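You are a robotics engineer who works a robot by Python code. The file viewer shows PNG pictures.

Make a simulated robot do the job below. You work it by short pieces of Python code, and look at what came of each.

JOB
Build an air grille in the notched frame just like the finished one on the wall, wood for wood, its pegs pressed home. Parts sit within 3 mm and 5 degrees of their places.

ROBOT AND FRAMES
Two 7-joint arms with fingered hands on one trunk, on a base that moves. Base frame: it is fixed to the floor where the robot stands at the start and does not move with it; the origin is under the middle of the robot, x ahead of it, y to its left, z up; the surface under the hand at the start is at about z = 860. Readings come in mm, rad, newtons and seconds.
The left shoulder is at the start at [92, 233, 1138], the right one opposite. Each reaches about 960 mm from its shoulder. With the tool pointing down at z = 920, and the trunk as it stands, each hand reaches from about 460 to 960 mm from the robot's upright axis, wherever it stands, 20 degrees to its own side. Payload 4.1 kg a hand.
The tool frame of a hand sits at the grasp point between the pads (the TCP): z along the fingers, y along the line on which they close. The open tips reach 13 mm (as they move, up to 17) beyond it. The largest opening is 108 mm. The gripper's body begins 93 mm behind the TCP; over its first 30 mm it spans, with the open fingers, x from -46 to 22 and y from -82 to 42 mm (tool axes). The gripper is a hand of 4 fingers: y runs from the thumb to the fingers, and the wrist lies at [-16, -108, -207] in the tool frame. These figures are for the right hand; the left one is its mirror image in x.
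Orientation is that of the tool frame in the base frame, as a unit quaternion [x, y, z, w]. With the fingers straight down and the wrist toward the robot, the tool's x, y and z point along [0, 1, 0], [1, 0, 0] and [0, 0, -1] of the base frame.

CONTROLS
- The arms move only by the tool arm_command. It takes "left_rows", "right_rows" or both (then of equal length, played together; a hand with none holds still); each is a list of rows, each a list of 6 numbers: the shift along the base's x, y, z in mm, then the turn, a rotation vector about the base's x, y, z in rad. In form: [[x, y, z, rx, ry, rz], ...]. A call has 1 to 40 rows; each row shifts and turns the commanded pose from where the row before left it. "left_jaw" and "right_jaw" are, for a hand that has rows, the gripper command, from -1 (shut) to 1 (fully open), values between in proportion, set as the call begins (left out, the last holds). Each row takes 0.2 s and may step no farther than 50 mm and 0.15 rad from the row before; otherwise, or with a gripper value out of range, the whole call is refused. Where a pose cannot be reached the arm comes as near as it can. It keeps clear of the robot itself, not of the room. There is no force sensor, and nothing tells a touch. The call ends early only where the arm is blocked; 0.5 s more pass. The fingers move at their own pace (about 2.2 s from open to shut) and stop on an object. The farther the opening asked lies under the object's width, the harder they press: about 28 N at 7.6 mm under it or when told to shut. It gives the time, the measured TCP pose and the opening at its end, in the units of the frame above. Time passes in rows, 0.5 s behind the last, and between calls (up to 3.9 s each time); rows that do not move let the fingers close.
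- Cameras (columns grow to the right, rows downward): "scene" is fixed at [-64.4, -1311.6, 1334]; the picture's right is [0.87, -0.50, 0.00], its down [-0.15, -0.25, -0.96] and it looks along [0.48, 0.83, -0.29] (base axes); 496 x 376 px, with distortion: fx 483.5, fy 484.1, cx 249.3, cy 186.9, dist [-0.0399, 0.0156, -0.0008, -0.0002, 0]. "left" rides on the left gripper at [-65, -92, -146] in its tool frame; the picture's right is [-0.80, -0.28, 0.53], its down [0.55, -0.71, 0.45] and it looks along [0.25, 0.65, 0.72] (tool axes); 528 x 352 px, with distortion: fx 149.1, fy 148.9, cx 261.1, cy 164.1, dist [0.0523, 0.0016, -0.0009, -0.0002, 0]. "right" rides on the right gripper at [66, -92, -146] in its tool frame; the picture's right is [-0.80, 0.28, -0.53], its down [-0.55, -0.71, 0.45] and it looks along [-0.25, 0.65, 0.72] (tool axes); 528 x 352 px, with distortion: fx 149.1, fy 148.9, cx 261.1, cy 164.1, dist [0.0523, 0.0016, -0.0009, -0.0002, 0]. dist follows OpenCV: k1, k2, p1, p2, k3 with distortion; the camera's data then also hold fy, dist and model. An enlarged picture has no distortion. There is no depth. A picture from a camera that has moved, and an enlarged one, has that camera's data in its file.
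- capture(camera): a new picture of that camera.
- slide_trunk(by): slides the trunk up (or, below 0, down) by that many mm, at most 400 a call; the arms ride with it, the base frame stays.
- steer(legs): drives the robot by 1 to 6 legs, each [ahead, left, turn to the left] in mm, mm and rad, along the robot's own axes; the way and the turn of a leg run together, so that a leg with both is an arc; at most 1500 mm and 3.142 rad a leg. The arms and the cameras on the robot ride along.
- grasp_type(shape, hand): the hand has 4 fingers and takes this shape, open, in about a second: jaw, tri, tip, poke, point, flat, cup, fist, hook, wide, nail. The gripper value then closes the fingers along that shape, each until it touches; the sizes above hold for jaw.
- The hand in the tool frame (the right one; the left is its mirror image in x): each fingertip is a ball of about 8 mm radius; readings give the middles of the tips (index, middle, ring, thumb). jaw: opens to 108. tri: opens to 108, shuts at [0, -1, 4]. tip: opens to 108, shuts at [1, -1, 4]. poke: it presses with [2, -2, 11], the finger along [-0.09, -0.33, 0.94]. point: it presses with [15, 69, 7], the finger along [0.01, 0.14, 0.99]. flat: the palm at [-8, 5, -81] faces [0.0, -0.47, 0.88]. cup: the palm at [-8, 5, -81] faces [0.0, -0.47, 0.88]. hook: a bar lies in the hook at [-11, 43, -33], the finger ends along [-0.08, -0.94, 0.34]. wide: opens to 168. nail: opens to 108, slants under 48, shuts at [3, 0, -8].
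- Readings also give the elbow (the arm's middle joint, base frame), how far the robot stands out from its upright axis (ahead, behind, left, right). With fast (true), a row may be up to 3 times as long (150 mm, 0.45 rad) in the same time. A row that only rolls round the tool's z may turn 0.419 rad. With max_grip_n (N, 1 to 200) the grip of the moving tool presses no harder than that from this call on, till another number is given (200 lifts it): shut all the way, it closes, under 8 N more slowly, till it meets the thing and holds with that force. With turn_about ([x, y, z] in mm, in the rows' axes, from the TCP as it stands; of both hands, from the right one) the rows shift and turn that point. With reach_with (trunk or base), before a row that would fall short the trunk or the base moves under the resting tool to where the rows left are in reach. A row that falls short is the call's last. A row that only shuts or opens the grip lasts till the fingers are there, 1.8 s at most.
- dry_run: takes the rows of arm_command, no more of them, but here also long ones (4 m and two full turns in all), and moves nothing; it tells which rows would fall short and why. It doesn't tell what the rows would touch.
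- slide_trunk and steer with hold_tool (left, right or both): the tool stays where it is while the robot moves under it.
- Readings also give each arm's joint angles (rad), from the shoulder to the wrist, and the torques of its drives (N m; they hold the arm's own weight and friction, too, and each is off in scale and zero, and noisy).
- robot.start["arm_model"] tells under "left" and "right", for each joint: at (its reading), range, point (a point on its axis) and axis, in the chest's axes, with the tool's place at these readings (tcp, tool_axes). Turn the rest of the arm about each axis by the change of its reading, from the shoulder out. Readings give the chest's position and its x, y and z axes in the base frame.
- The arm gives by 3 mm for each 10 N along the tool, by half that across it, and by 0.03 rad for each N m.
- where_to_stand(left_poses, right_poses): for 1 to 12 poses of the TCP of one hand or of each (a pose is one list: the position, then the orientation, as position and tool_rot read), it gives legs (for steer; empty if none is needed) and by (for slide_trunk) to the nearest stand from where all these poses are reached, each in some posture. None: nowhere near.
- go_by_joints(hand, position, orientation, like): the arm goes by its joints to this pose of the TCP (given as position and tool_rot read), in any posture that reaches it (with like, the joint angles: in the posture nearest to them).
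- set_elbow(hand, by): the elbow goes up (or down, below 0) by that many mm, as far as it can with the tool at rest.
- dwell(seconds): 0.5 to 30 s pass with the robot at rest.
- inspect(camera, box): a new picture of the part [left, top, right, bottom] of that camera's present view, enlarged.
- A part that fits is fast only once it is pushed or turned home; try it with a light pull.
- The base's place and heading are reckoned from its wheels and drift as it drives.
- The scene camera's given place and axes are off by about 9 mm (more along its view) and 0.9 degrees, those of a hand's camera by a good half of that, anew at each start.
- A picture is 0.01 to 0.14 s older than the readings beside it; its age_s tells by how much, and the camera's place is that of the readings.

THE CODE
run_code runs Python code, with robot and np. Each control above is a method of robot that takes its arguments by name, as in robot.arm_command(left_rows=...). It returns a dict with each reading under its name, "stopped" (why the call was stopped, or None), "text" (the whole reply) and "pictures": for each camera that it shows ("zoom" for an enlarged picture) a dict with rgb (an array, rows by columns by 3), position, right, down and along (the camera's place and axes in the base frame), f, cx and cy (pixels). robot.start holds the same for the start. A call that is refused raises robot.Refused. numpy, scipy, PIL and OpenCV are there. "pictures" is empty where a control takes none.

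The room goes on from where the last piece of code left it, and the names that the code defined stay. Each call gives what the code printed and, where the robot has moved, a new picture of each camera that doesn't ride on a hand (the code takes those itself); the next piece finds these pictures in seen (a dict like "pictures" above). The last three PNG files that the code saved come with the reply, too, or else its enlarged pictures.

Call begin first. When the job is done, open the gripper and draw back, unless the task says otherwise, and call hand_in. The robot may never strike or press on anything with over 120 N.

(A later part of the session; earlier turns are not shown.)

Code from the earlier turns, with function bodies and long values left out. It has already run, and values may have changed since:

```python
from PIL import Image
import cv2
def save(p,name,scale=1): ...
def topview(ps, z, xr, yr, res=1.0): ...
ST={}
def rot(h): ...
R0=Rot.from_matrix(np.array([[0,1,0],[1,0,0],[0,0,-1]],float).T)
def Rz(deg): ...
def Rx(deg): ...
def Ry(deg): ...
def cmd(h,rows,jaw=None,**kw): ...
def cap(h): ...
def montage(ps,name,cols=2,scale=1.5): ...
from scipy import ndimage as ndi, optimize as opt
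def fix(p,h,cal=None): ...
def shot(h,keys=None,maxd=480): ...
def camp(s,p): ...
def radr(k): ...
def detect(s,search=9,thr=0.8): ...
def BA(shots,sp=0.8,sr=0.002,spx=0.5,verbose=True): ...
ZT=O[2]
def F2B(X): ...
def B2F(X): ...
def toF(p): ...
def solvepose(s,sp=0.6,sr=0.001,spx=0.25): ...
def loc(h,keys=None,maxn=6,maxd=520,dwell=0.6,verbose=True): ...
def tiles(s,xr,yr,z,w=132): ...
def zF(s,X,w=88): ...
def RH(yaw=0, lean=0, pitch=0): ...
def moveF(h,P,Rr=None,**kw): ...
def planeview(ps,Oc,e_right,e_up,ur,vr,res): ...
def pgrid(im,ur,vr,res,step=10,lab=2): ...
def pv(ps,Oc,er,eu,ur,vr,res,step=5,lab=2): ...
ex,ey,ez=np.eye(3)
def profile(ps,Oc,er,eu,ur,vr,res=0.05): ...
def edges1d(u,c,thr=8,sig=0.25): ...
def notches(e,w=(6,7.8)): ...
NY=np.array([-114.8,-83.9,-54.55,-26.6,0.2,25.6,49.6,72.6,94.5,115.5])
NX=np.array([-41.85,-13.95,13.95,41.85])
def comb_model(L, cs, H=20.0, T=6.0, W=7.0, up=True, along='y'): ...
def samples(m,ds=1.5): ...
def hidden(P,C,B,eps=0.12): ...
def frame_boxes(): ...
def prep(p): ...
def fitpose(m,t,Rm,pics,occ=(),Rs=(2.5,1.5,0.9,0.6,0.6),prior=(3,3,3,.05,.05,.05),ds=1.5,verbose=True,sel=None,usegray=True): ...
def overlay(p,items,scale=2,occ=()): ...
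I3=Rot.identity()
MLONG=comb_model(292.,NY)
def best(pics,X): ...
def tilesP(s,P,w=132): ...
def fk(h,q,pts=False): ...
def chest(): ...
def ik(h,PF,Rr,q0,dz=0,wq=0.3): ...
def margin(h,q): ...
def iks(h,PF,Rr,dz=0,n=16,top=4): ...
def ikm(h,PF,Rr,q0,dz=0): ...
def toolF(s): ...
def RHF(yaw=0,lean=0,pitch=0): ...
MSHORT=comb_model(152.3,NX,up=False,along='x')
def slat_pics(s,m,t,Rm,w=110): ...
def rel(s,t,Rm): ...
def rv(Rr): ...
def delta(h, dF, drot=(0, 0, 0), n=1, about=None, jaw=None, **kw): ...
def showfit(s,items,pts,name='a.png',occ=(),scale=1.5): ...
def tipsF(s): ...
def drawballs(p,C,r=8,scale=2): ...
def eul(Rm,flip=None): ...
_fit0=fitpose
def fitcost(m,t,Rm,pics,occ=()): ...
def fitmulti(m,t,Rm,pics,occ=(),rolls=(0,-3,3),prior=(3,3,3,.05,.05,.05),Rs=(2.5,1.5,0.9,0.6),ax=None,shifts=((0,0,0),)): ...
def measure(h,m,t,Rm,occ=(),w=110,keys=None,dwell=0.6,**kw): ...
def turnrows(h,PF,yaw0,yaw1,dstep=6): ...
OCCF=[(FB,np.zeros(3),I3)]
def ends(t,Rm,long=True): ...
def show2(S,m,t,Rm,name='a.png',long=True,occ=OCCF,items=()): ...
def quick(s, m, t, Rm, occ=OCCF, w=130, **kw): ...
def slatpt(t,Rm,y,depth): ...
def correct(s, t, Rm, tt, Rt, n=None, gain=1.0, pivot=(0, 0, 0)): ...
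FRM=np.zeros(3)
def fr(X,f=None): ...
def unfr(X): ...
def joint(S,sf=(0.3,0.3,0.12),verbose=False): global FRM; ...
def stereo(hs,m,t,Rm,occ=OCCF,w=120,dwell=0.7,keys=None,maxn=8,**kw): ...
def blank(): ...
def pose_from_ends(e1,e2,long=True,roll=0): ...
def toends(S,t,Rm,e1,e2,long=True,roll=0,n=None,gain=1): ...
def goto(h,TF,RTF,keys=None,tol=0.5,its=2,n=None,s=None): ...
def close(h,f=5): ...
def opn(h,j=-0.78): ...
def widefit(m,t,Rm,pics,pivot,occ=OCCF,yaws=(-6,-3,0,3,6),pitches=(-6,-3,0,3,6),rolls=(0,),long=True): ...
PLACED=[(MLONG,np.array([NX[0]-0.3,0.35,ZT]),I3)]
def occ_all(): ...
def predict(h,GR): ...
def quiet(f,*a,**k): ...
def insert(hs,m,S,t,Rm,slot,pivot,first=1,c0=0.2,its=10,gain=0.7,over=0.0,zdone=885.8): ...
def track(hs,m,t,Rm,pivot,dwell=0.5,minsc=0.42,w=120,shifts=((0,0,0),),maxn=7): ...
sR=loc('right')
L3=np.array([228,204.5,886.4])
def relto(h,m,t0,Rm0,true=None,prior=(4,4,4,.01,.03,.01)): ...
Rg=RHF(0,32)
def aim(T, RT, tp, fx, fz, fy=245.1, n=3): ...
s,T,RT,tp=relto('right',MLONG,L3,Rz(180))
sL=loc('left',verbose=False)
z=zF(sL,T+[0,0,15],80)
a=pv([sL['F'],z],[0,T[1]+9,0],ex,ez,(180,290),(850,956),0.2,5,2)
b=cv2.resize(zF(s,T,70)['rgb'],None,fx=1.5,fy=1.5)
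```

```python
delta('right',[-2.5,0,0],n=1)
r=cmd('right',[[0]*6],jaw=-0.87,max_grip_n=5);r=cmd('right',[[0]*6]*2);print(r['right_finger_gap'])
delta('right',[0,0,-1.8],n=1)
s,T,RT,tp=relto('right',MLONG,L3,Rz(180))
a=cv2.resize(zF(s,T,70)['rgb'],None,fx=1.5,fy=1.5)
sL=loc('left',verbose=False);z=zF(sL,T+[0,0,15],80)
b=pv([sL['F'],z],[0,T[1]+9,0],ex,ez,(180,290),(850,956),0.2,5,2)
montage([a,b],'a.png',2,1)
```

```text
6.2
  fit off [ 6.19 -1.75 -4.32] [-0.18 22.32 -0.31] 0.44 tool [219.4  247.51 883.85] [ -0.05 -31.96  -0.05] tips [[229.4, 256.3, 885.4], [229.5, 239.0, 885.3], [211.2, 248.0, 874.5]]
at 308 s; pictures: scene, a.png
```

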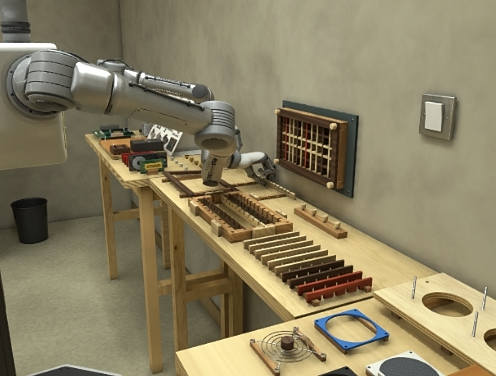

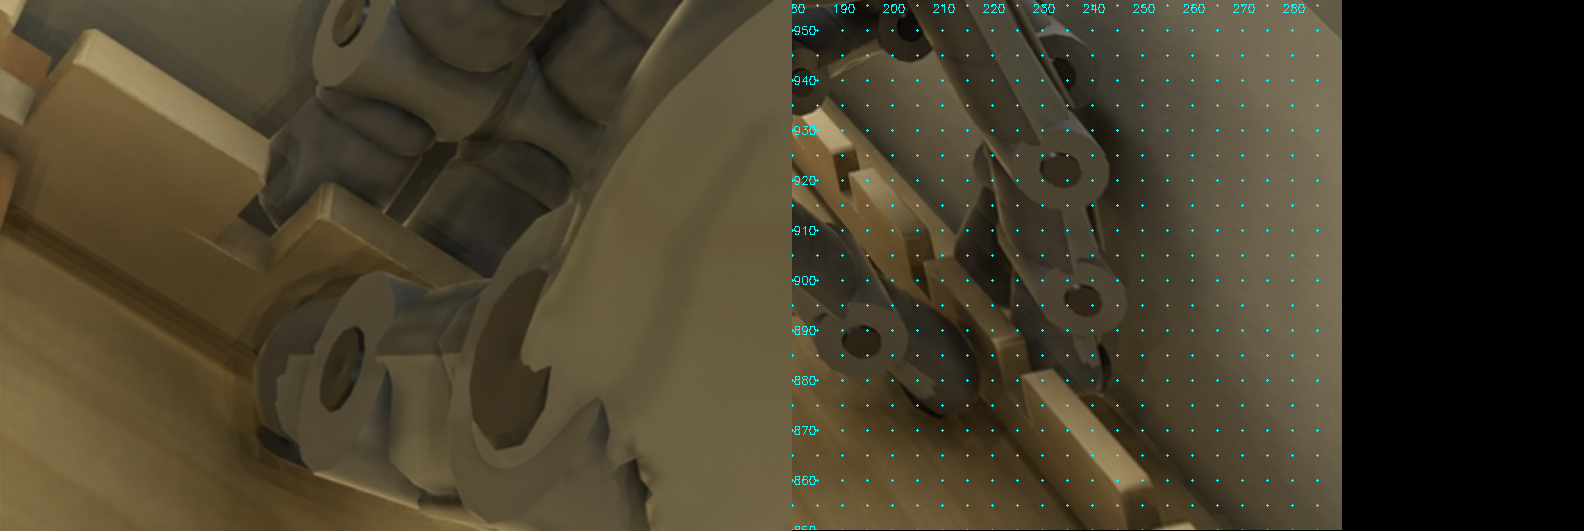

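```python
def solo(s,m,t,Rm,rolls=(0,-8,8),shifts=((0,0,0),),prior=(4,4,4,.1,.2,.1),w=100):
    pics=slat_pics(s,m,np.array(t,float),Rm,w);return fitmulti(m,t,Rm,pics,rolls=rolls,shifts=shifts,prior=prior)
tl,Rl=solo(sL,MLONG,[224.5,204.5,886.4],Ry(-12)*Rz(180))
tr_,Rr_=solo(s,MLONG,tl+[-1.2,1.5,-0.5],Rl,rolls=(0,))
print(Rr_.inv().apply(tipsF(s)-tr_)[[0,1,3]],ends(tl,Rl))
close('right',6)
s=loc('right',keys=[],verbose=False);sL=loc('left',verbose=False,dwell=0)
tl,Rl=solo(sL,MLONG,tl,Rl,rolls=(0,8,16),shifts=((0,0,0),(-2,0,0)))
tr_,Rr_=solo(s,MLONG,tl+[-1.2,1.5,-0.5],Rl,rolls=(0,))
print(Rr_.inv().apply(tipsF(s)-tr_)[[0,1,3]],ends(tl,Rl))
montage([overlay(best(s['T'],np.array([228,265,880.])),[(MLONG,tr_,Rr_)],1.5),overlay(best(sL['T'],np.array([228,290,880.])),[(MLONG,tl,Rl)],1.5)],'a.png',2,1)
```

```text
fit [224.11 204.14 887.16] rot [ -0.27 -12.95  -0.18] score 0.439 [0.44, 0.44, 0.422]
  fit [221.67 206.28 885.13] rot [ -0.12 -13.06   0.  ] score 0.514 [0.514]
[[-12.74 -48.18  -8.48]
 [-14.32 -30.38  -6.05]
 [  8.04 -39.01 -13.28]] [[228.08  62.05 868.28]
 [229.1  346.04 867.06]]
  closed 7.4 [[8.8, 8.1, 4.4], [-9.2, 8.9, 2.2], [-27.1, -4.4, -70.7], [1.1, -11.3, 2.7]]
  fit [223.66 204.19 887.9 ] rot [  0.02 -13.69  -0.24] score 0.454 [0.454, 0.454, 0.454, 0.428, 0.382, 0.367]
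  fit [221.46 206.16 885.64] rot [  0.25 -13.98  -0.02] score 0.501 [0.501]
[[-11.56 -48.46  -9.1 ]
 [-11.65 -30.48  -6.67]
 [  6.85 -40.34 -13.55]] [[227.81  62.19 868.36]
 [228.97 346.18 868.57]]
at 310 s; pictures: scene, a.png
```

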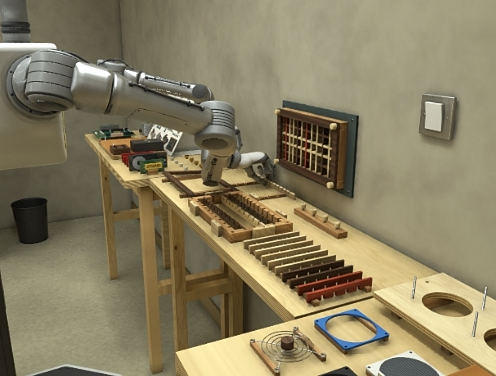

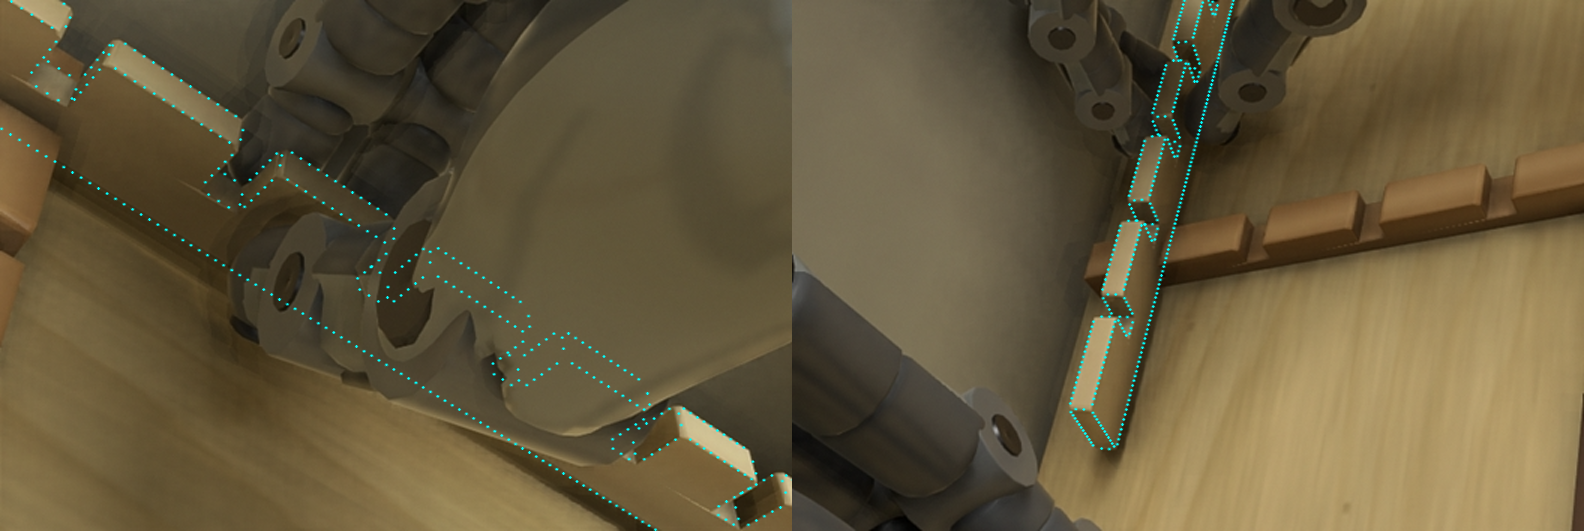

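```python
delta('right',[-4,0,12],n=4)
s=loc('right',keys=[],verbose=False);sL=loc('left',verbose=False,dwell=0)
pics=slat_pics(sL,MLONG,tl+[-4,0,12],Rl,100)
tl,Rl=widefit(MLONG,tl+[-4,0,12],Rl,pics,[0,-40,-10],occ=(),yaws=(-2,0,2),pitches=(-2,0,2),rolls=(0,9,18))
tr_,Rr_=solo(s,MLONG,tl+[-2,2,-2],Rl,rolls=(0,))
print(Rr_.inv().apply(tipsF(s)-tr_)[[0,1,3]],ends(tl,Rl))
montage([overlay(best(s['T'],np.array([228,265,890.])),[(MLONG,tr_,Rr_)],1.5),overlay(best(sL['T'],np.array([228,290,890.])),[(MLONG,tl,Rl)],1.5)],'a.png',2,1)
```

```text
wide [0.418, 0.417, 0.415, 0.395, 0.384]
  fit [219.13 205.55 896.4 ] rot [  5.45 -17.02   0.92] score 0.473 [0.472]
  fit [218.19 205.58 894.17] rot [  5.11 -17.4    0.73] score 0.499 [0.5]
[[-11.02 -49.67 -10.16]
 [-11.   -30.2   -7.9 ]
 [  7.84 -40.44 -12.3 ]] [[229.19  66.12 864.42]
 [220.74 348.81 890.32]]
at 312 s; pictures: scene, a.png
```

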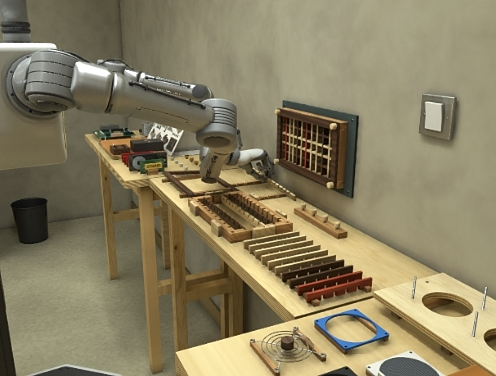

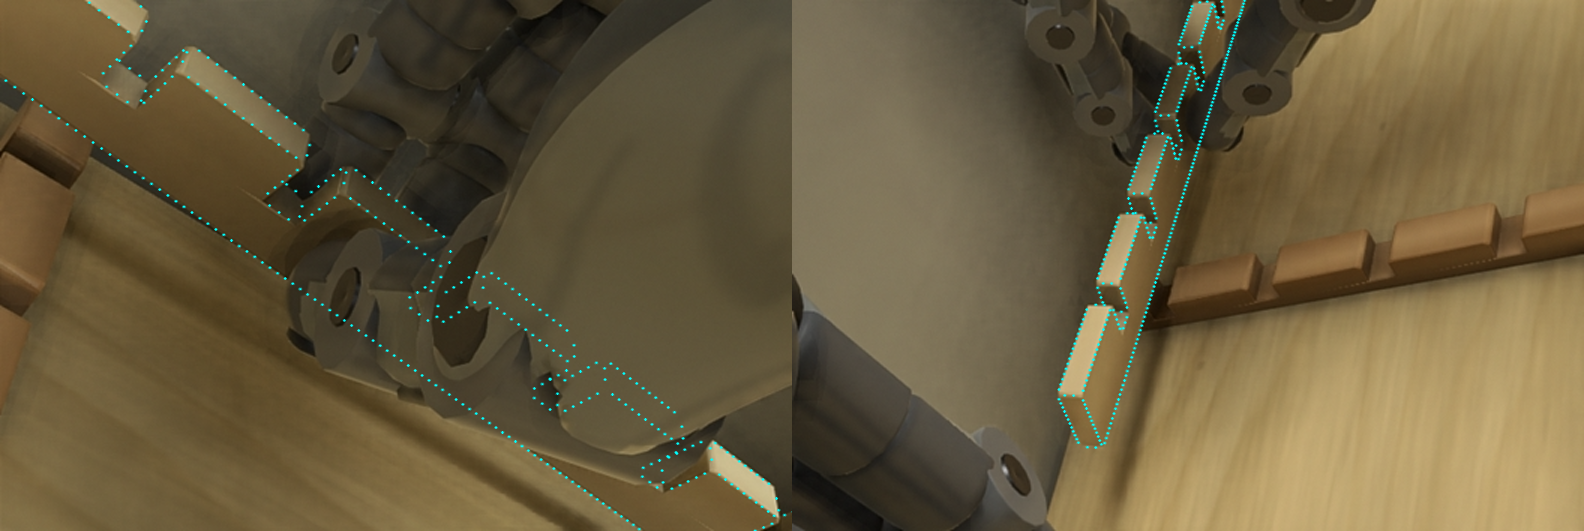

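```python
r=cmd('right',[[0]*6],jaw=-1,max_grip_n=7.5)
delta('right',[-2,0,8],(-5,0,0),n=4)
s=loc('right',keys=[],verbose=False);sL=loc('left',verbose=False,dwell=0)
g=np.array([0,-40,-10.]);c=tl+Rl.apply(g)+[-2,0,8];Rn=Rx(-3)*Rl;tn=c-Rn.apply(g)
pics=slat_pics(sL,MLONG,tn,Rn,100)
tl,Rl=widefit(MLONG,tn,Rn,pics,g,occ=(),yaws=(-2,0,2),pitches=(-3,0,3,6),rolls=(0,9))
tr_,Rr_=solo(s,MLONG,tl+[-1,0,-2],Rl,rolls=(0,))
print(Rr_.inv().apply(tipsF(s)-tr_)[[0,1,3]],ends(tl,Rl))
montage([overlay(best(s['T'],np.array([228,265,890.])),[(MLONG,tr_,Rr_)],1.5),overlay(best(sL['T'],np.array([228,290,890.])),[(MLONG,tl,Rl)],1.5)],'a.png',2,1)
```

```text
wide [0.448, 0.447, 0.446, 0.446, 0.446]
  fit [217.04 205.45 907.7 ] rot [  0.73 -23.     1.08] score 0.448 [0.447]
  fit [215.8  205.7  905.97] rot [  0.62 -22.82   1.06] score 0.502 [0.502]
[[-10.46 -49.71 -11.36]
 [-10.19 -31.43  -9.13]
 [  7.02 -39.9  -13.15]] [[227.8   63.81 888.07]
 [221.9  347.73 890.51]]
at 315 s; pictures: scene, a.png
```

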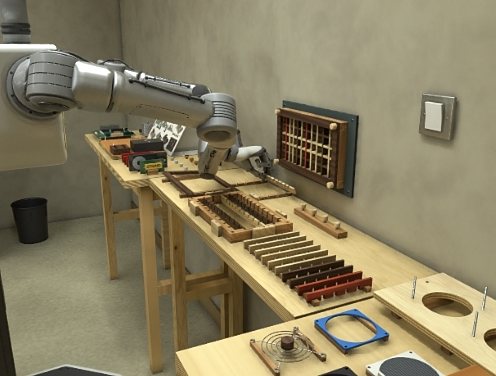

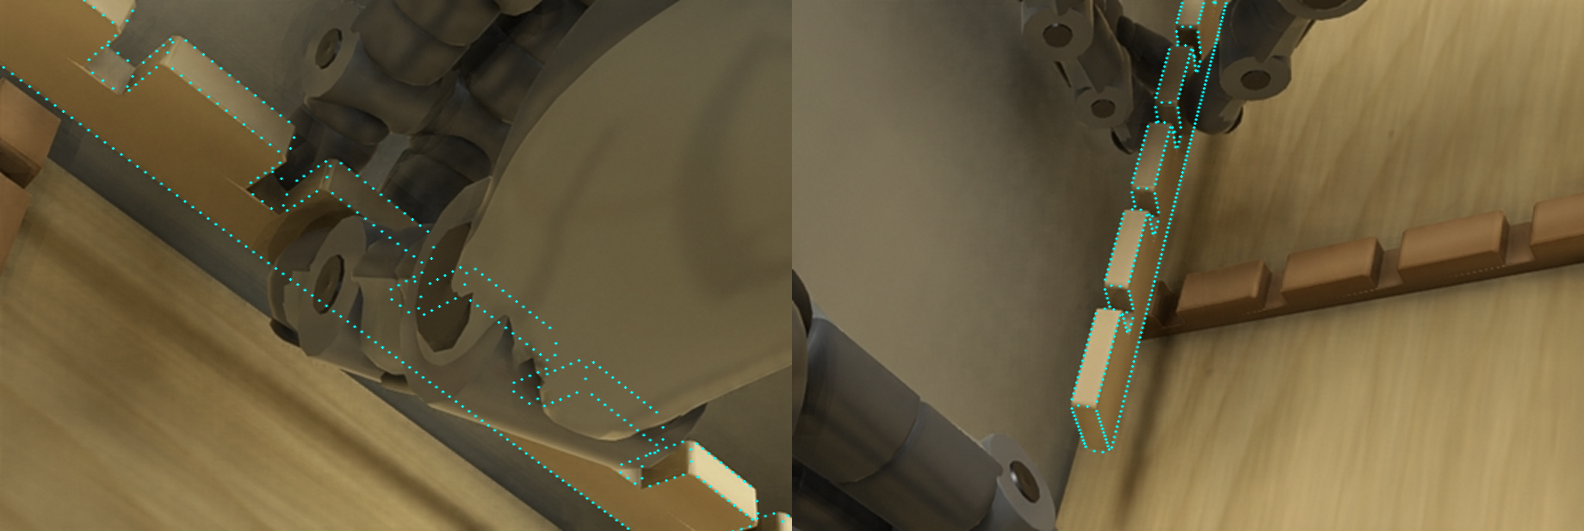

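```python
PV=[0,-40,-11]
delta('right',[-50,0,20],n=5)
t,Rm=tr_+[-50,0,20],Rr_
s=loc('right',keys=[],verbose=False,dwell=0)
t,Rm=correct(s,t,Rm,[90,190,950],Ry(3)*Rz(180),pivot=PV,n=8)
S,t,Rm,e,sc=track(('right','left'),MLONG,t,Rm,PV,minsc=0.45)
print(Rm.inv().apply(tipsF(S[0])-t)[[0,1,3]],eul(toolF(S[0])[1]*R0.inv()))
show2(S[:1],MLONG,t,Rm)
```

```text
t=318.9 sc=0.51(wide) ends [ 95.85  45.57 933.91] [ 88.03 329.42 928.89] rot [-1.   -1.07  1.81] | hand [-40.13  -1.82  -4.29] [4.68 4.94 0.01] fr [-0.08 -0.1   0.23]
[[-11.37 -49.74 -12.45]
 [ -9.97 -31.03  -9.43]
 [  7.2  -40.11 -12.06]] [-5.6  -6.08  1.8 ]
at 319 s; pictures: scene, a.png
```

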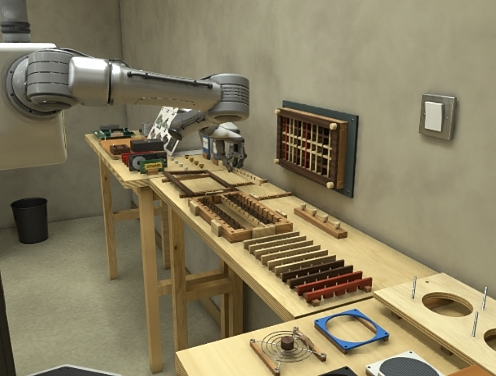

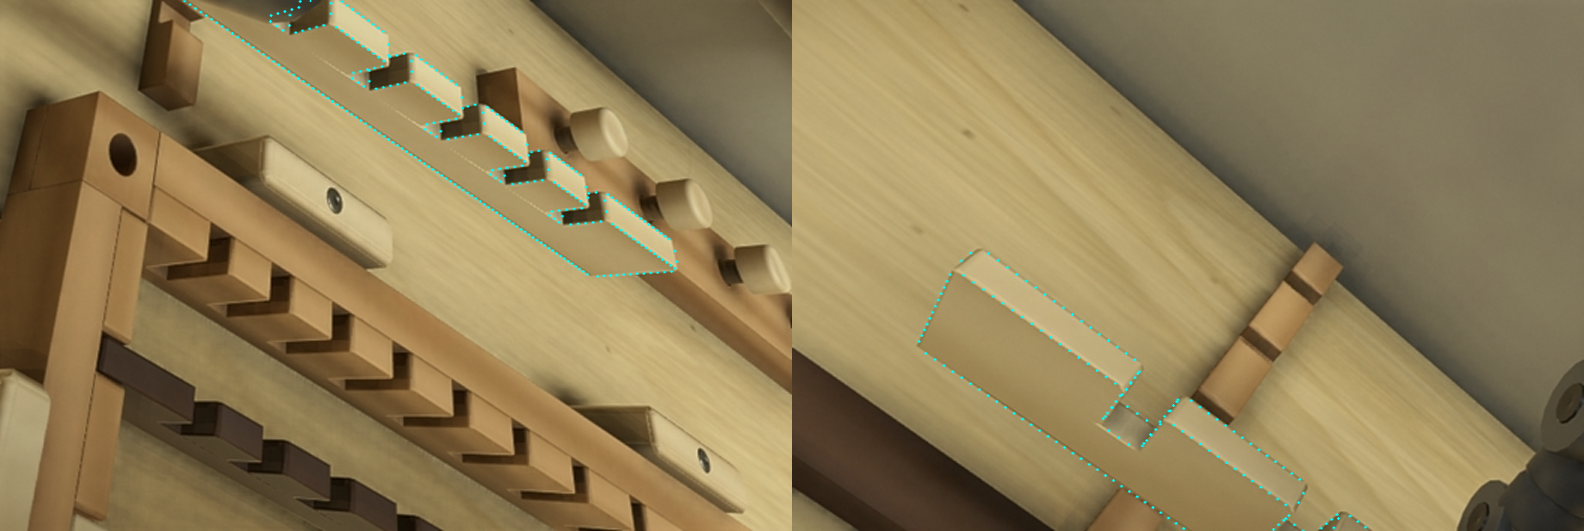

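```python
GR=rel(S[0],t,Rm);Rh=rot('right')
moveF('right',[15,-10,968],Rz(25)*Rh,step=25,rstep=0.08)
rows=turnrows('right',[-14,-40,962],26.8,180);txt=robot.dry_run(right_rows=rows)['text'];print(txt[:60])
if 'every row' in txt:
    r=cmd('right',rows);print(r['right_joint angles'],B2F(r['right_elbow']))
    moveF('left',[25,255,975],RH(-30))
    t,Rm=predict('right',GR)
    S,t,Rm,e,sc=track(('right','left'),MLONG,t,Rm,PV,dwell=0,minsc=0.45)
    if sc>0.42:
        t,Rm=toends(S,t,Rm,[NX[1],142.3,898],[NX[1],-141.7,896])
        S,t,Rm,e,sc=track(('right','left'),MLONG,t,Rm,PV)
    show2(S,MLONG,t,Rm)
```

```text
right at [ 564.2 -197.1  967. ] err [-0.99 -2.25 -1.  ] rot err deg [0.19 0.04 0.02] gap 3.5
every row is in reach
right fingertips at the last pose, as 
[1.646, 0.874, -2.14, 1.346, -0.606, 1.515, 0.407] [-103.65 -231.61 1330.8 ]
left at [596.1  71.  976.2] err [-0.37  2.52  1.2 ] rot err deg [-0.05 -0.15 -0.1 ] gap 11.4
 t=331.6 sc=0.54(wide) ends [-14.7  142.59 938.44] [ -11.78 -140.96  954.1 ] rot [-3.16  0.09  0.83] | hand [-40.77  -1.47  -1.72] [8.65 5.89 0.81] fr [-0.06 -0.05  0.24]
 t=334.0 sc=0.55 ends [-14.97 141.21 899.  ] [ -14.17 -142.79  897.38] rot [0.33 0.36 0.41] | hand [-40.78  -1.36  -1.73] [8.52 5.71 0.81] fr [0.01 0.06 0.25]
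at 334 s; pictures: scene, a.png
```

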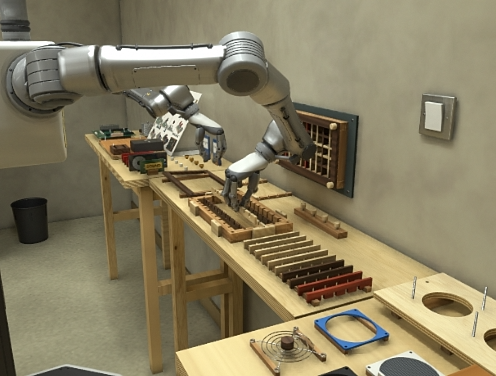

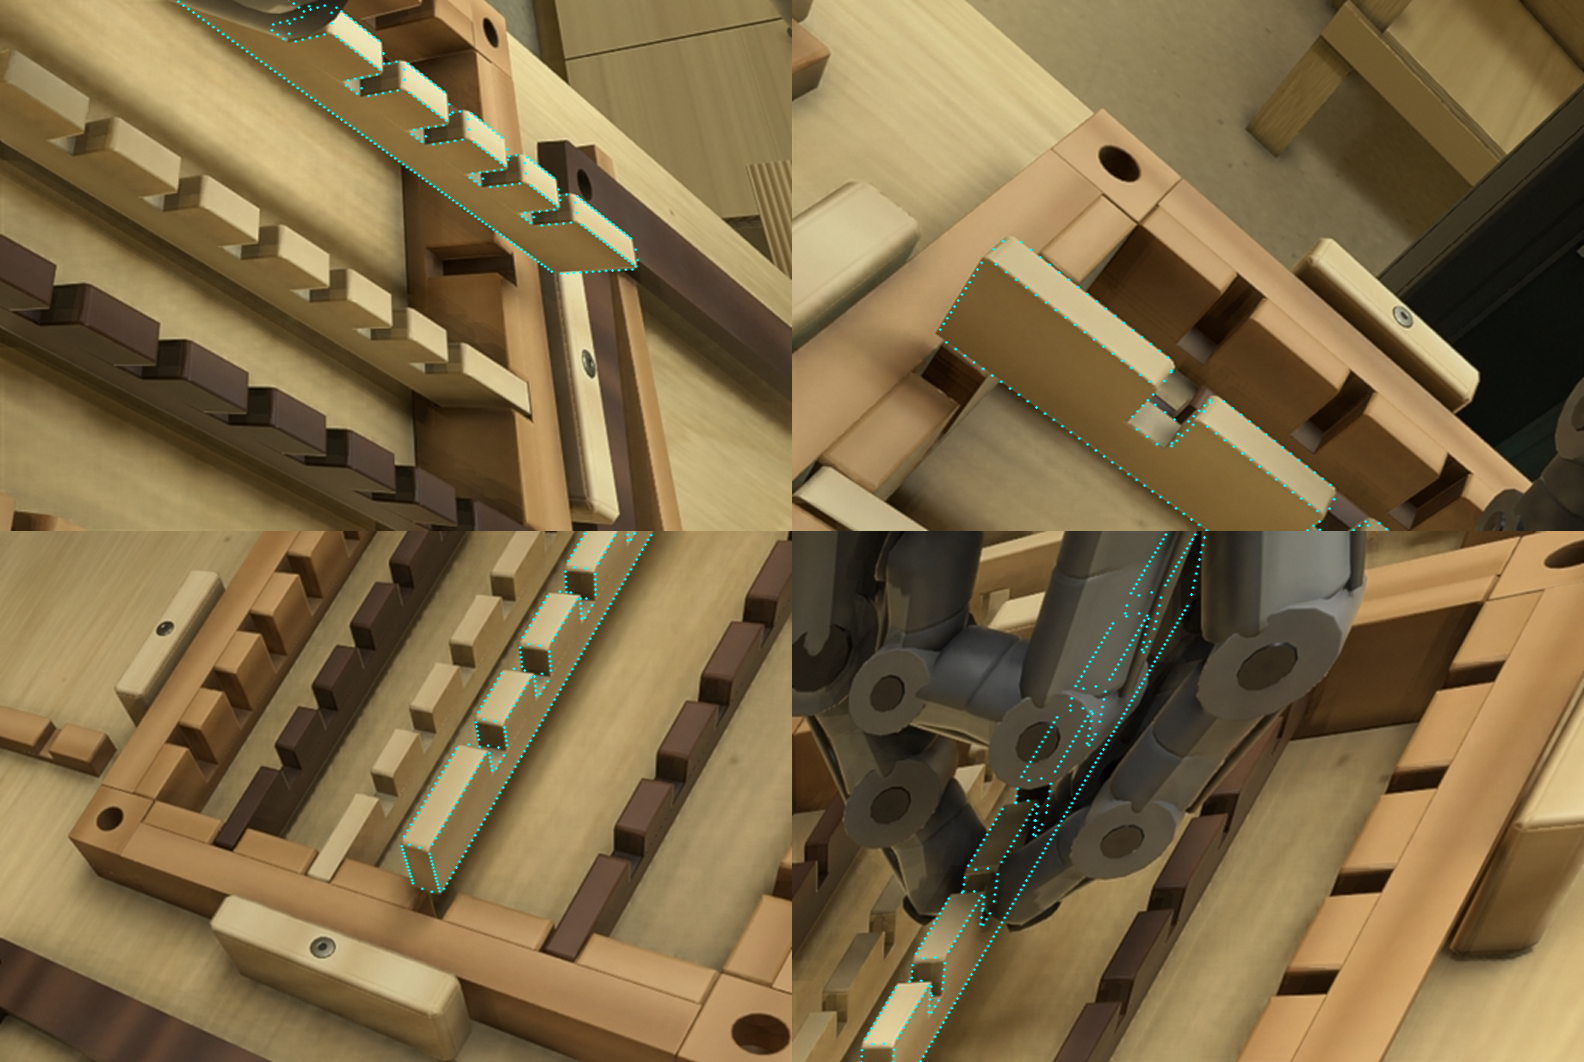

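```python
t,Rm=toends(S,t,Rm,[NX[1],142.3,891.5],[NX[1],-141.7,894])
S,t,Rm,e,sc=track(('right','left'),MLONG,t,Rm,PV)
S,t,Rm,ok=insert(('right','left'),MLONG,S,t,Rm,NX[1],PV,first=0,c0=0.35)
if ok:
    delta('right',[0,0,-4],n=3)
    S,t,Rm,e,sc=track(('right','left'),MLONG,t+[0,0,-4],Rm,PV,shifts=((0,0,0),(0,0,2)))
    opn('right',-0.8);delta('right',[0,0,30],n=4)
    moveF('right',[-20,-100,985],RH(170))
    S,t,Rm,e,sc=track(('right','left'),MLONG,fr([NX[1],0,ZT]),I3,PV,shifts=((0,0,0),(0,0,2)))
    PLACED.append((MLONG,np.array([NX[1],0.3,ZT]),I3))
    for s in S: tiles(s,(-90,90),(-160,160),885,132)
    a=topview([S[0]['F']]+S[0]['T'],ZT,(-100,100),(-175,175),0.24);b=topview([S[1]['F']]+S[1]['T'],ZT,(-100,100),(-175,175),0.24)
    Image.fromarray(np.vstack([a,b])).save('a.png')
else: show2(S,MLONG,t,Rm)
```

```text
t=335.2 sc=0.55 ends [-13.78 143.43 893.44] [ -14.06 -140.57  893.45] rot [-0.    1.1   0.18] | hand [-40.81  -1.35  -1.52] [8.65 4.52 1.  ] fr [-0.06 -0.02  0.24]
 t=336.6 sc=0.56 ends [-15.13 141.74 888.46] [ -13.3  -142.21  893.03] rot [-0.92  0.37  0.61] | hand [-40.87  -1.4   -1.58] [8.67 4.76 0.95] fr [-0.05  0.03  0.24]
 t=338.0 sc=0.56 ends [-13.71 142.19 886.71] [ -14.07 -141.75  892.07] rot [-1.08  0.15  0.16] | hand [-41.07  -1.38  -1.56] [8.82 5.01 1.02] fr [-0.07 -0.01  0.23]
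 t=339.4 sc=0.56 ends [-13.64 141.95 885.29] [ -14.18 -142.04  887.38] rot [-0.42 -0.06  0.13] | hand [-41.08  -1.33  -1.48] [8.87 4.96 0.98] fr [-0.06 -0.02  0.24]
 t=340.8 sc=0.55 ends [-14.46 142.94 884.25] [ -14.34 -141.06  884.5 ] rot [-0.05  0.44  0.26] | hand [-41.12  -1.43  -1.14] [8.97 4.3  1.04] fr [-0.06  0.    0.23]
  both ends in
 t=342.4 sc=0.55 ends [-14.02 142.93 878.3 ] [ -14.57 -141.06  880.22] rot [-0.39  1.73  0.13] | hand [-41.32  -1.56  -0.7 ] [9.29 3.03 0.78] fr [0.01 0.02 0.24]
  opened 10.2 [[9.7, 12.6, 3.5], [-9.8, 13.1, 4.3], [-27.7, -8.2, -60.0], [-0.1, -14.5, 2.9]]
right at [ 521.3 -280.1  986.5] err [-1.76  1.64  1.5 ] rot err deg [ 0.12 -0.34  0.14] gap 10.2
 t=347.3 sc=0.63 ends [-14.25 142.17 868.67] [ -13.6  -141.83  868.77] rot [-0.02 -0.46  0.38] | hand [-99.21   8.71  97.73] [ 0.12  0.32 10.31] fr [-0.05  0.03  0.25]
at 347 s; pictures: scene, a.png
```

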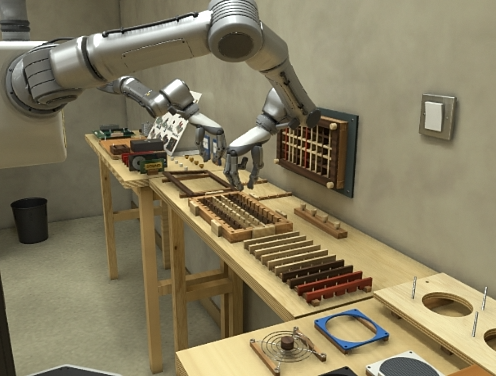

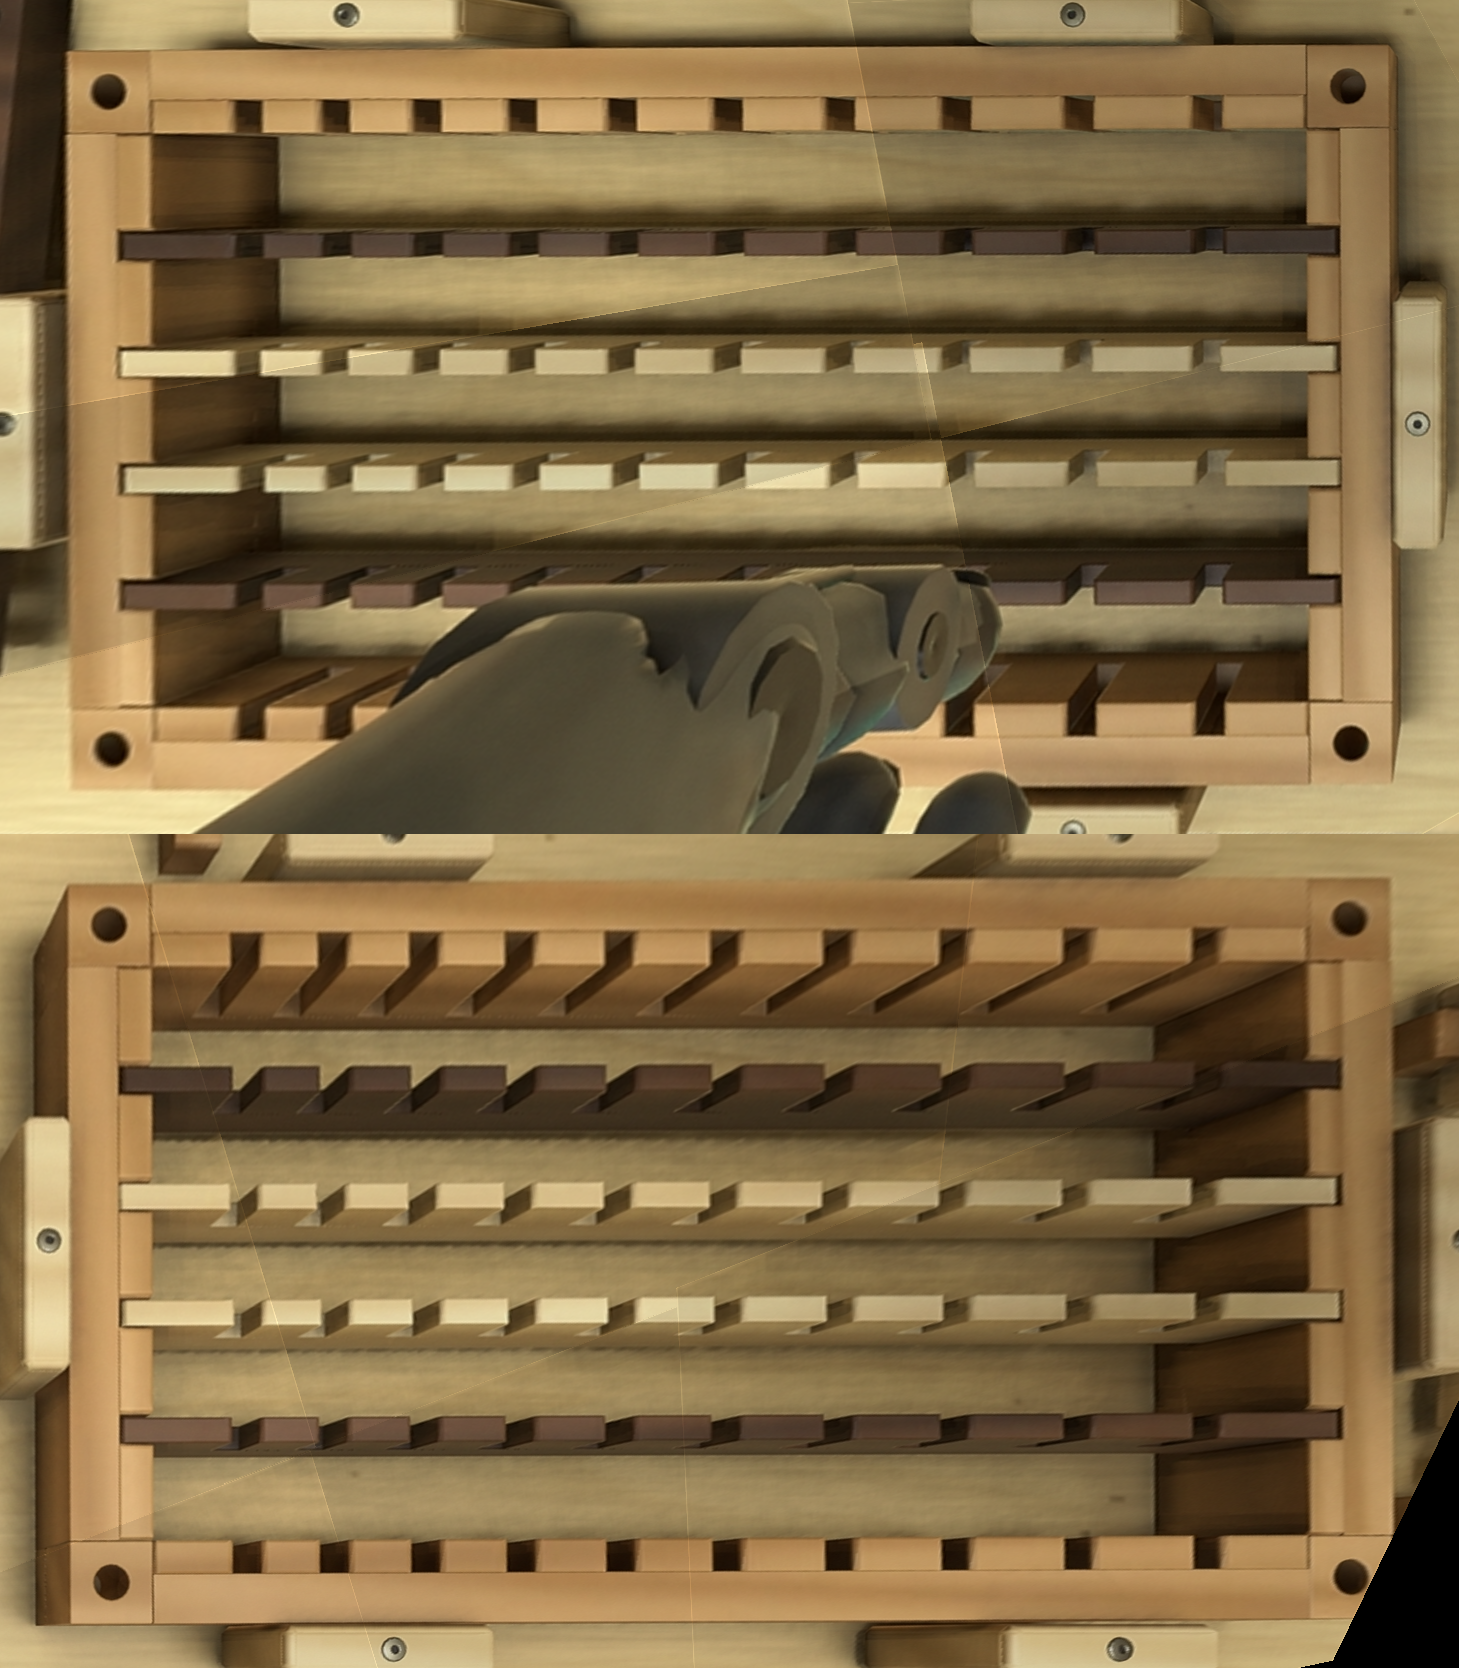

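```python
def notchline(s,x,z=ZT):
    Oc=fr([x,0,z]);er=Rz(FRM[2]).apply(ey);eu=Rz(FRM[2]).apply(ex)
    u,c=profile([s['F']]+s['T'],Oc,er,eu,(-150,150),(-1.5,1.5));lg=np.log(c.mean(1)+15);g=ndi.gaussian_filter1d(lg,4,order=1)/0.05
    out=[]
    for y in NY:
        a=(u>y-4.8)&(u<y-2.2);b=(u>y+2.2)&(u<y+4.8);i=np.where(a)[0][g[a].argmin()];j=np.where(b)[0][g[b].argmax()]
        out.append((u[i]-y,u[j]-y) if g[i]<-0.08 and g[j]>0.08 else (np.nan,np.nan))
    return np.array(out)
for s in S:
    print(s['h'],s['F']['position'])
    for x in(73,NX[3],NX[2],NX[1],NX[0],-73):
        o=notchline(s,x);print('%6.1f'%x,'c',o.mean(1),'median c %.2f lo %.2f hi %.2f'%(np.nanmedian(o.mean(1)),np.nanmedian(o[:,0]),np.nanmedian(o[:,1])))
for k,x in enumerate(NX):
    a,b=quiet(_fit0,MLONG,fr([x,0.4,ZT]),Rz(FRM[2]),S[0]['T']+S[1]['T'],occ=OCCF,Rs=(1,0.6,0.5),prior=(1,1,0.1,.001,.005,.003));print(unfr(a),eul(b))
```

```text
right [  59.27 -179.77 1127.98]
  73.0 c [-0.22 -0.37 -0.3  -0.37 -0.25 -0.3  -0.37 -0.4  -0.37 -0.35] median c -0.36 lo -3.55 hi 2.93
  41.9 c [-0.3  -0.8  -0.37 -0.4  -0.32 -0.3  -0.4  -0.45 -0.47 -0.47] median c -0.40 lo -3.85 hi 3.05
  13.9 c [0.13 0.08 0.18 0.18 0.25 0.3  0.23 0.05 0.2  0.1 ] median c 0.18 lo -2.92 hi 3.35
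 -13.9 c [-0.77 -0.87 -0.82 -0.77 -0.67 -0.7  -0.7  -0.87 -0.72 -0.82] median c -0.77 lo -3.90 hi 2.45
 -41.9 c [-0.17 -0.27   nan   nan   nan   nan   nan  0.03  0.13 -0.05] median c -0.05 lo -3.25 hi 3.30
 -73.0 c [-0.25 -0.27 -0.25   nan   nan   nan   nan   nan -0.27 -0.27] median c -0.27 lo -3.50 hi 3.00
left [ -95.13  245.14 1128.27]
  73.0 c [0.28 0.35 0.4  0.48 0.65 0.7  0.55 0.48 0.5  0.43] median c 0.48 lo -2.65 hi 3.75
  41.9 c [-0.25 -0.65 -0.35 -0.42 -0.27 -0.17 -0.5   0.68  0.65  0.55] median c -0.26 lo -3.30 hi 2.73
  13.9 c [0.78 0.83 0.9  0.98 1.1  1.08 1.08 1.13 1.2  1.05] median c 1.06 lo -2.25 hi 4.38
 -13.9 c [0.03 0.23 0.28 0.2  0.3  0.43 0.33 0.28 0.3  0.23] median c 0.28 lo -2.80 hi 3.40
 -41.9 c [0.5  0.53 0.65 0.63 0.75 0.93 0.8  0.83 1.1  1.05] median c 0.78 lo -2.65 hi 4.13
 -73.0 c [0.53 0.6  0.7  0.68 0.83 0.83 0.73 0.63 0.65 0.55] median c 0.66 lo -2.45 hi 3.95
[-42.35   0.27 888.54] [-0.02 -0.55  0.23]
[-14.07   0.17 888.71] [-0.07 -0.46  0.37]
[ 13.54   1.15 888.75] [-0.03 -0.46  0.28]
[ 41.7   -0.06 888.82] [-0.04 -0.23  0.24]
at 347 s; pictures: none, as the robot has not moved
```

```python
NYC=NY+0.13
PLACED[:]=[(MLONG,np.array([NX[k],y,ZT]),I3) for k,y in enumerate((0.4,0,0.8,0.1))]
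RACK=lambda i:np.array([0,-210.1-30.95*i,886.4])
def rackocc(i): return [(MSHORT['B'],RACK(j),I3) for j in range(i+1,min(i+3,10))]
def seek(i,dwell=0.6):
    s=loc('right',verbose=False,dwell=dwell,maxn=4);pics=slat_pics(s,MSHORT,RACK(i),I3,100)
    t,Rm=quiet(fitmulti,MSHORT,RACK(i),I3,pics,occ=rackocc(i),rolls=(0,),Rs=(1.8,1.2,0.7),prior=(1.5,1.5,1.0,.01,.01,.01));sc=fitcost(MSHORT,t,Rm,pics,rackocc(i))
    T,RT=toolF(s);print('  seek off',t-RACK(i),eul(Rm),round(sc,2),'tool-slat',T-t,rv(RT*RHF(90).inv()),''.join(s['obs']))
    return s,t,Rm,T,RT
moveF('right',[0,-150,975],RH(90),rstep=0.12);print(ST['right_joint angles'],ST['right_elbow'])
moveF('right',RACK(0)+[0,1.8,25],RH(90),step=20);print(ST['right_joint angles'],ST['right_elbow'])
opn('right',-0.78)
s,t,Rm,T,RT=seek(0)
delta('right',t+[0,1.8,14]-T,rv(RHF(90)*RT.inv()),n=2)
s,t,Rm,T,RT=seek(0)
montage([overlay(best(s['T'],X),[(MSHORT,t,Rm)],1.5,rackocc(0)) for X in ends(t,Rm,False)],'a.png',2,1)
```

```text
right at [ 536.9 -333.8  972.5] err [-2.07 -0.61 -2.5 ] rot err deg [0.36 0.33 0.26] gap 10.2
[1.564, 1.433, -2.14, 1.688, -0.414, 0.768, 1.382] [281.9, -559.2, 1355.0]
right at [ 538.4 -391.   913.4] err [4.12 0.3  2.  ] rot err deg [ 0.23 -0.01 -0.09] gap 10.2
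[1.382, 1.428, -2.1, 1.559, -0.337, 0.792, 1.182] [272.0, -569.5, 1319.7]
  opened 11.0 [[10.3, 13.5, 4.4], [-10.3, 14.3, 3.5], [-27.7, -8.2, -60.0], [-0.1, -14.5, 2.9]]
  seek off [0.01 0.01 0.09] [ 0.22 -0.01  0.03] 0.46 tool-slat [ 2.35  4.31 27.08] [ 0.13 -0.05 -0.29] Ds4s5B
  seek off [-0.11  0.46 -0.37] [ 0.19 -0.22 -0.01] 0.43 tool-slat [-0.69  0.88 14.34] [ 0.18 -0.06 -0.29] Ds4s5B
at 355 s; pictures: scene, a.png
```

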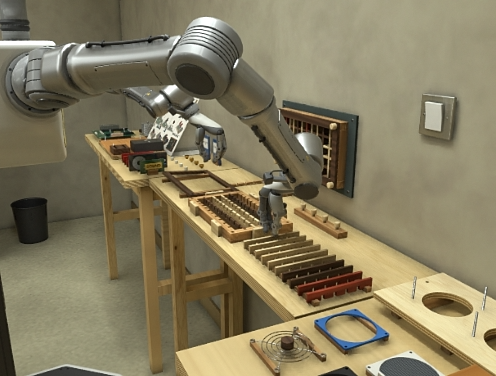

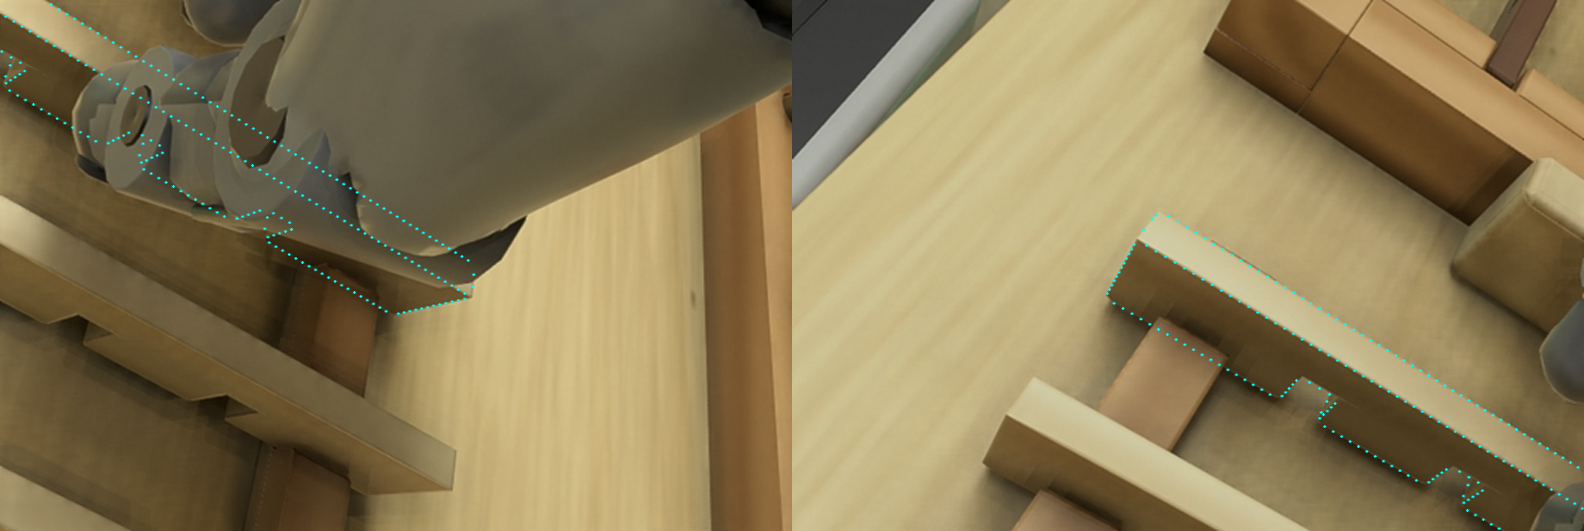

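```python
PVS=[0,0,-6]
def grab(i,s,t,Rm,T,RT,f=5):
    delta('right',t+[0,1.6,-2.2]-T,rv(RHF(90)*RT.inv()),n=4)
    s,t,Rm,T,RT=seek(i)
    e=t+[0,1.6,-2.2]-T
    if abs(e[1])>1.2 or abs(e[2])>1.0 or abs(e[0])>2:
        delta('right',e*0.8,n=1);s,t,Rm,T,RT=seek(i)
    close('right',f)
    delta('right',[0,0,32],n=6)
    return track(('right',),MSHORT,t+[0,0,32],Rm,PVS,w=100,maxn=4,minsc=0.38)
S,t,Rm,e,sc=grab(0,s,t,Rm,T,RT)
print(Rm.inv().apply(tipsF(S[0])-t)[[0,1,3]])
show2(S,MSHORT,t,Rm,long=False)
```

```text
seek off [-0.12  0.49 -0.37] [ 0.31 -0.03  0.05] 0.42 tool-slat [ 0.22  1.54 -2.37] [-0.14  0.29  0.2 ] Ds4s5B
  closed 1.8 [[9.8, 9.4, 4.6], [-8.6, 8.6, 3.7], [-27.1, -6.7, -66.9], [1.0, -9.1, 3.4]]
 t=360.3 sc=0.49 ends [  70.77 -211.39  898.21] [ -73.21 -209.12  897.42] rot [-0.68 -0.31 -0.67] | hand [ 0.22 -1.52 -3.36] [-0.54  0.42 -0.86] fr [ 0.   -0.21  0.24]
[[-9.02 10.35 -8.3 ]
 [ 8.6  10.31 -7.07]
 [-0.73 -7.54 -6.81]]
at 360 s; pictures: scene, a.png
```

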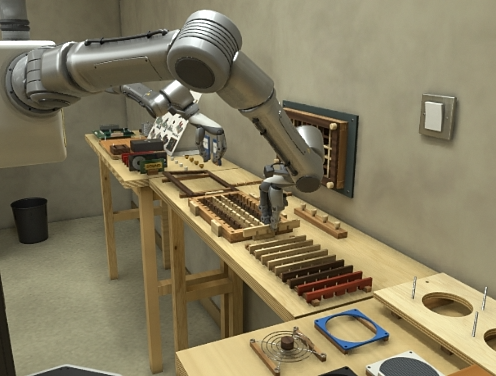

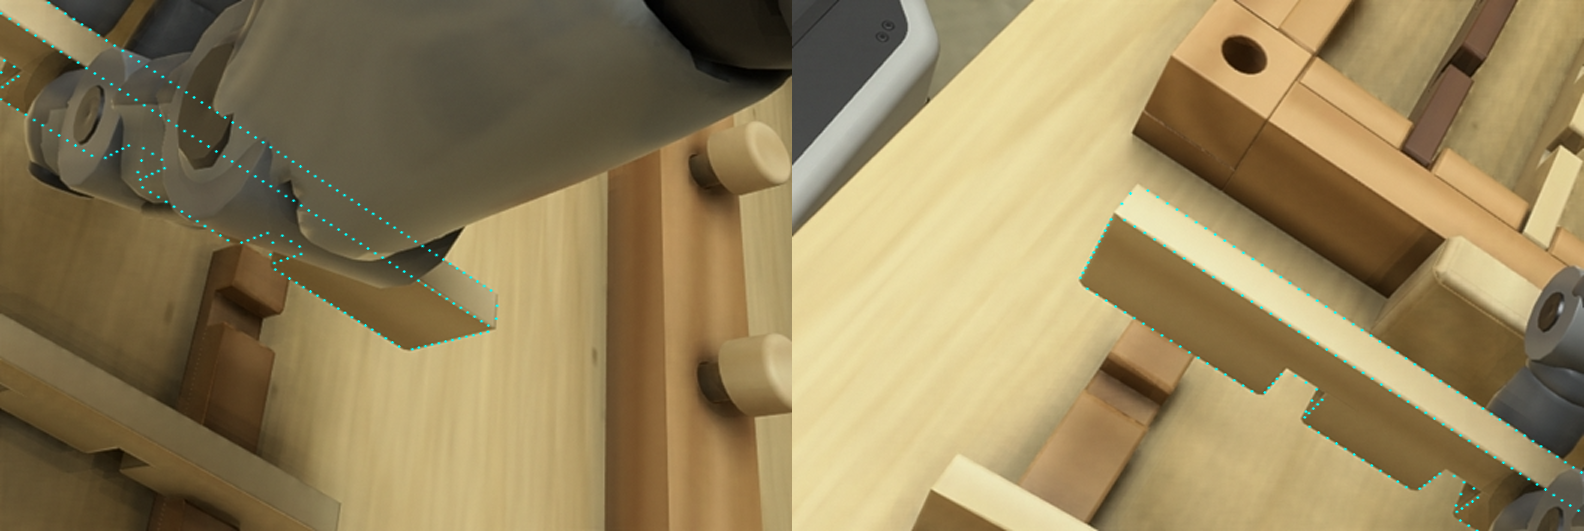

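```python
def carry(S,t,Rm,k):
    GR=rel(S[0],t,Rm);y=NYC[k]
    delta('right',[0,0,12],n=1)
    d=fr([0,y,0])-t;d[2]=0;delta('right',d,n=int(np.ceil(np.linalg.norm(d)/30)))
    t,Rm=predict('right',GR) if False else (t+d+[0,0,12],Rm)
    delta('right',[0,0,ZT+29-t[2]],n=2);t=np.r_[t[:2],ZT+29]
    s=loc('right',verbose=False,maxn=3);T,RT=toolF(s);t,Rm=T+RT.apply(GR[0]),RT*GR[1]
    S,t,Rm,e,sc=track(('right','left'),MSHORT,t,Rm,PVS,w=100,dwell=0,minsc=0.4)
    t,Rm=toends(S,t,Rm,[72,y,893],[-72,y,891],long=False)
    return track(('right','left'),MSHORT,t,Rm,PVS,w=100,minsc=0.4)
S,t,Rm,e,sc=carry(S,t,Rm,3)
show2(S,MSHORT,t,Rm,long=False,occ=occ_all())
```

```text
t=364.4 sc=0.49 ends [ 71.94 -29.04 897.65] [-72.   -25.41 895.91] rot [-2.76 -0.66 -1.21] | hand [ 0.3  -1.16 -3.06] [-0.94  2.44 -1.44] fr [-0.02 -0.08  0.24]
 t=365.6 sc=0.49 ends [ 71.81 -26.99 894.23] [-72.15 -26.66 891.15] rot [-0.14 -1.22  0.1 ] | hand [ 0.27 -1.23 -3.12] [-0.93  2.48 -1.41] fr [-0.   -0.08  0.23]
at 366 s; pictures: scene, a.png
```

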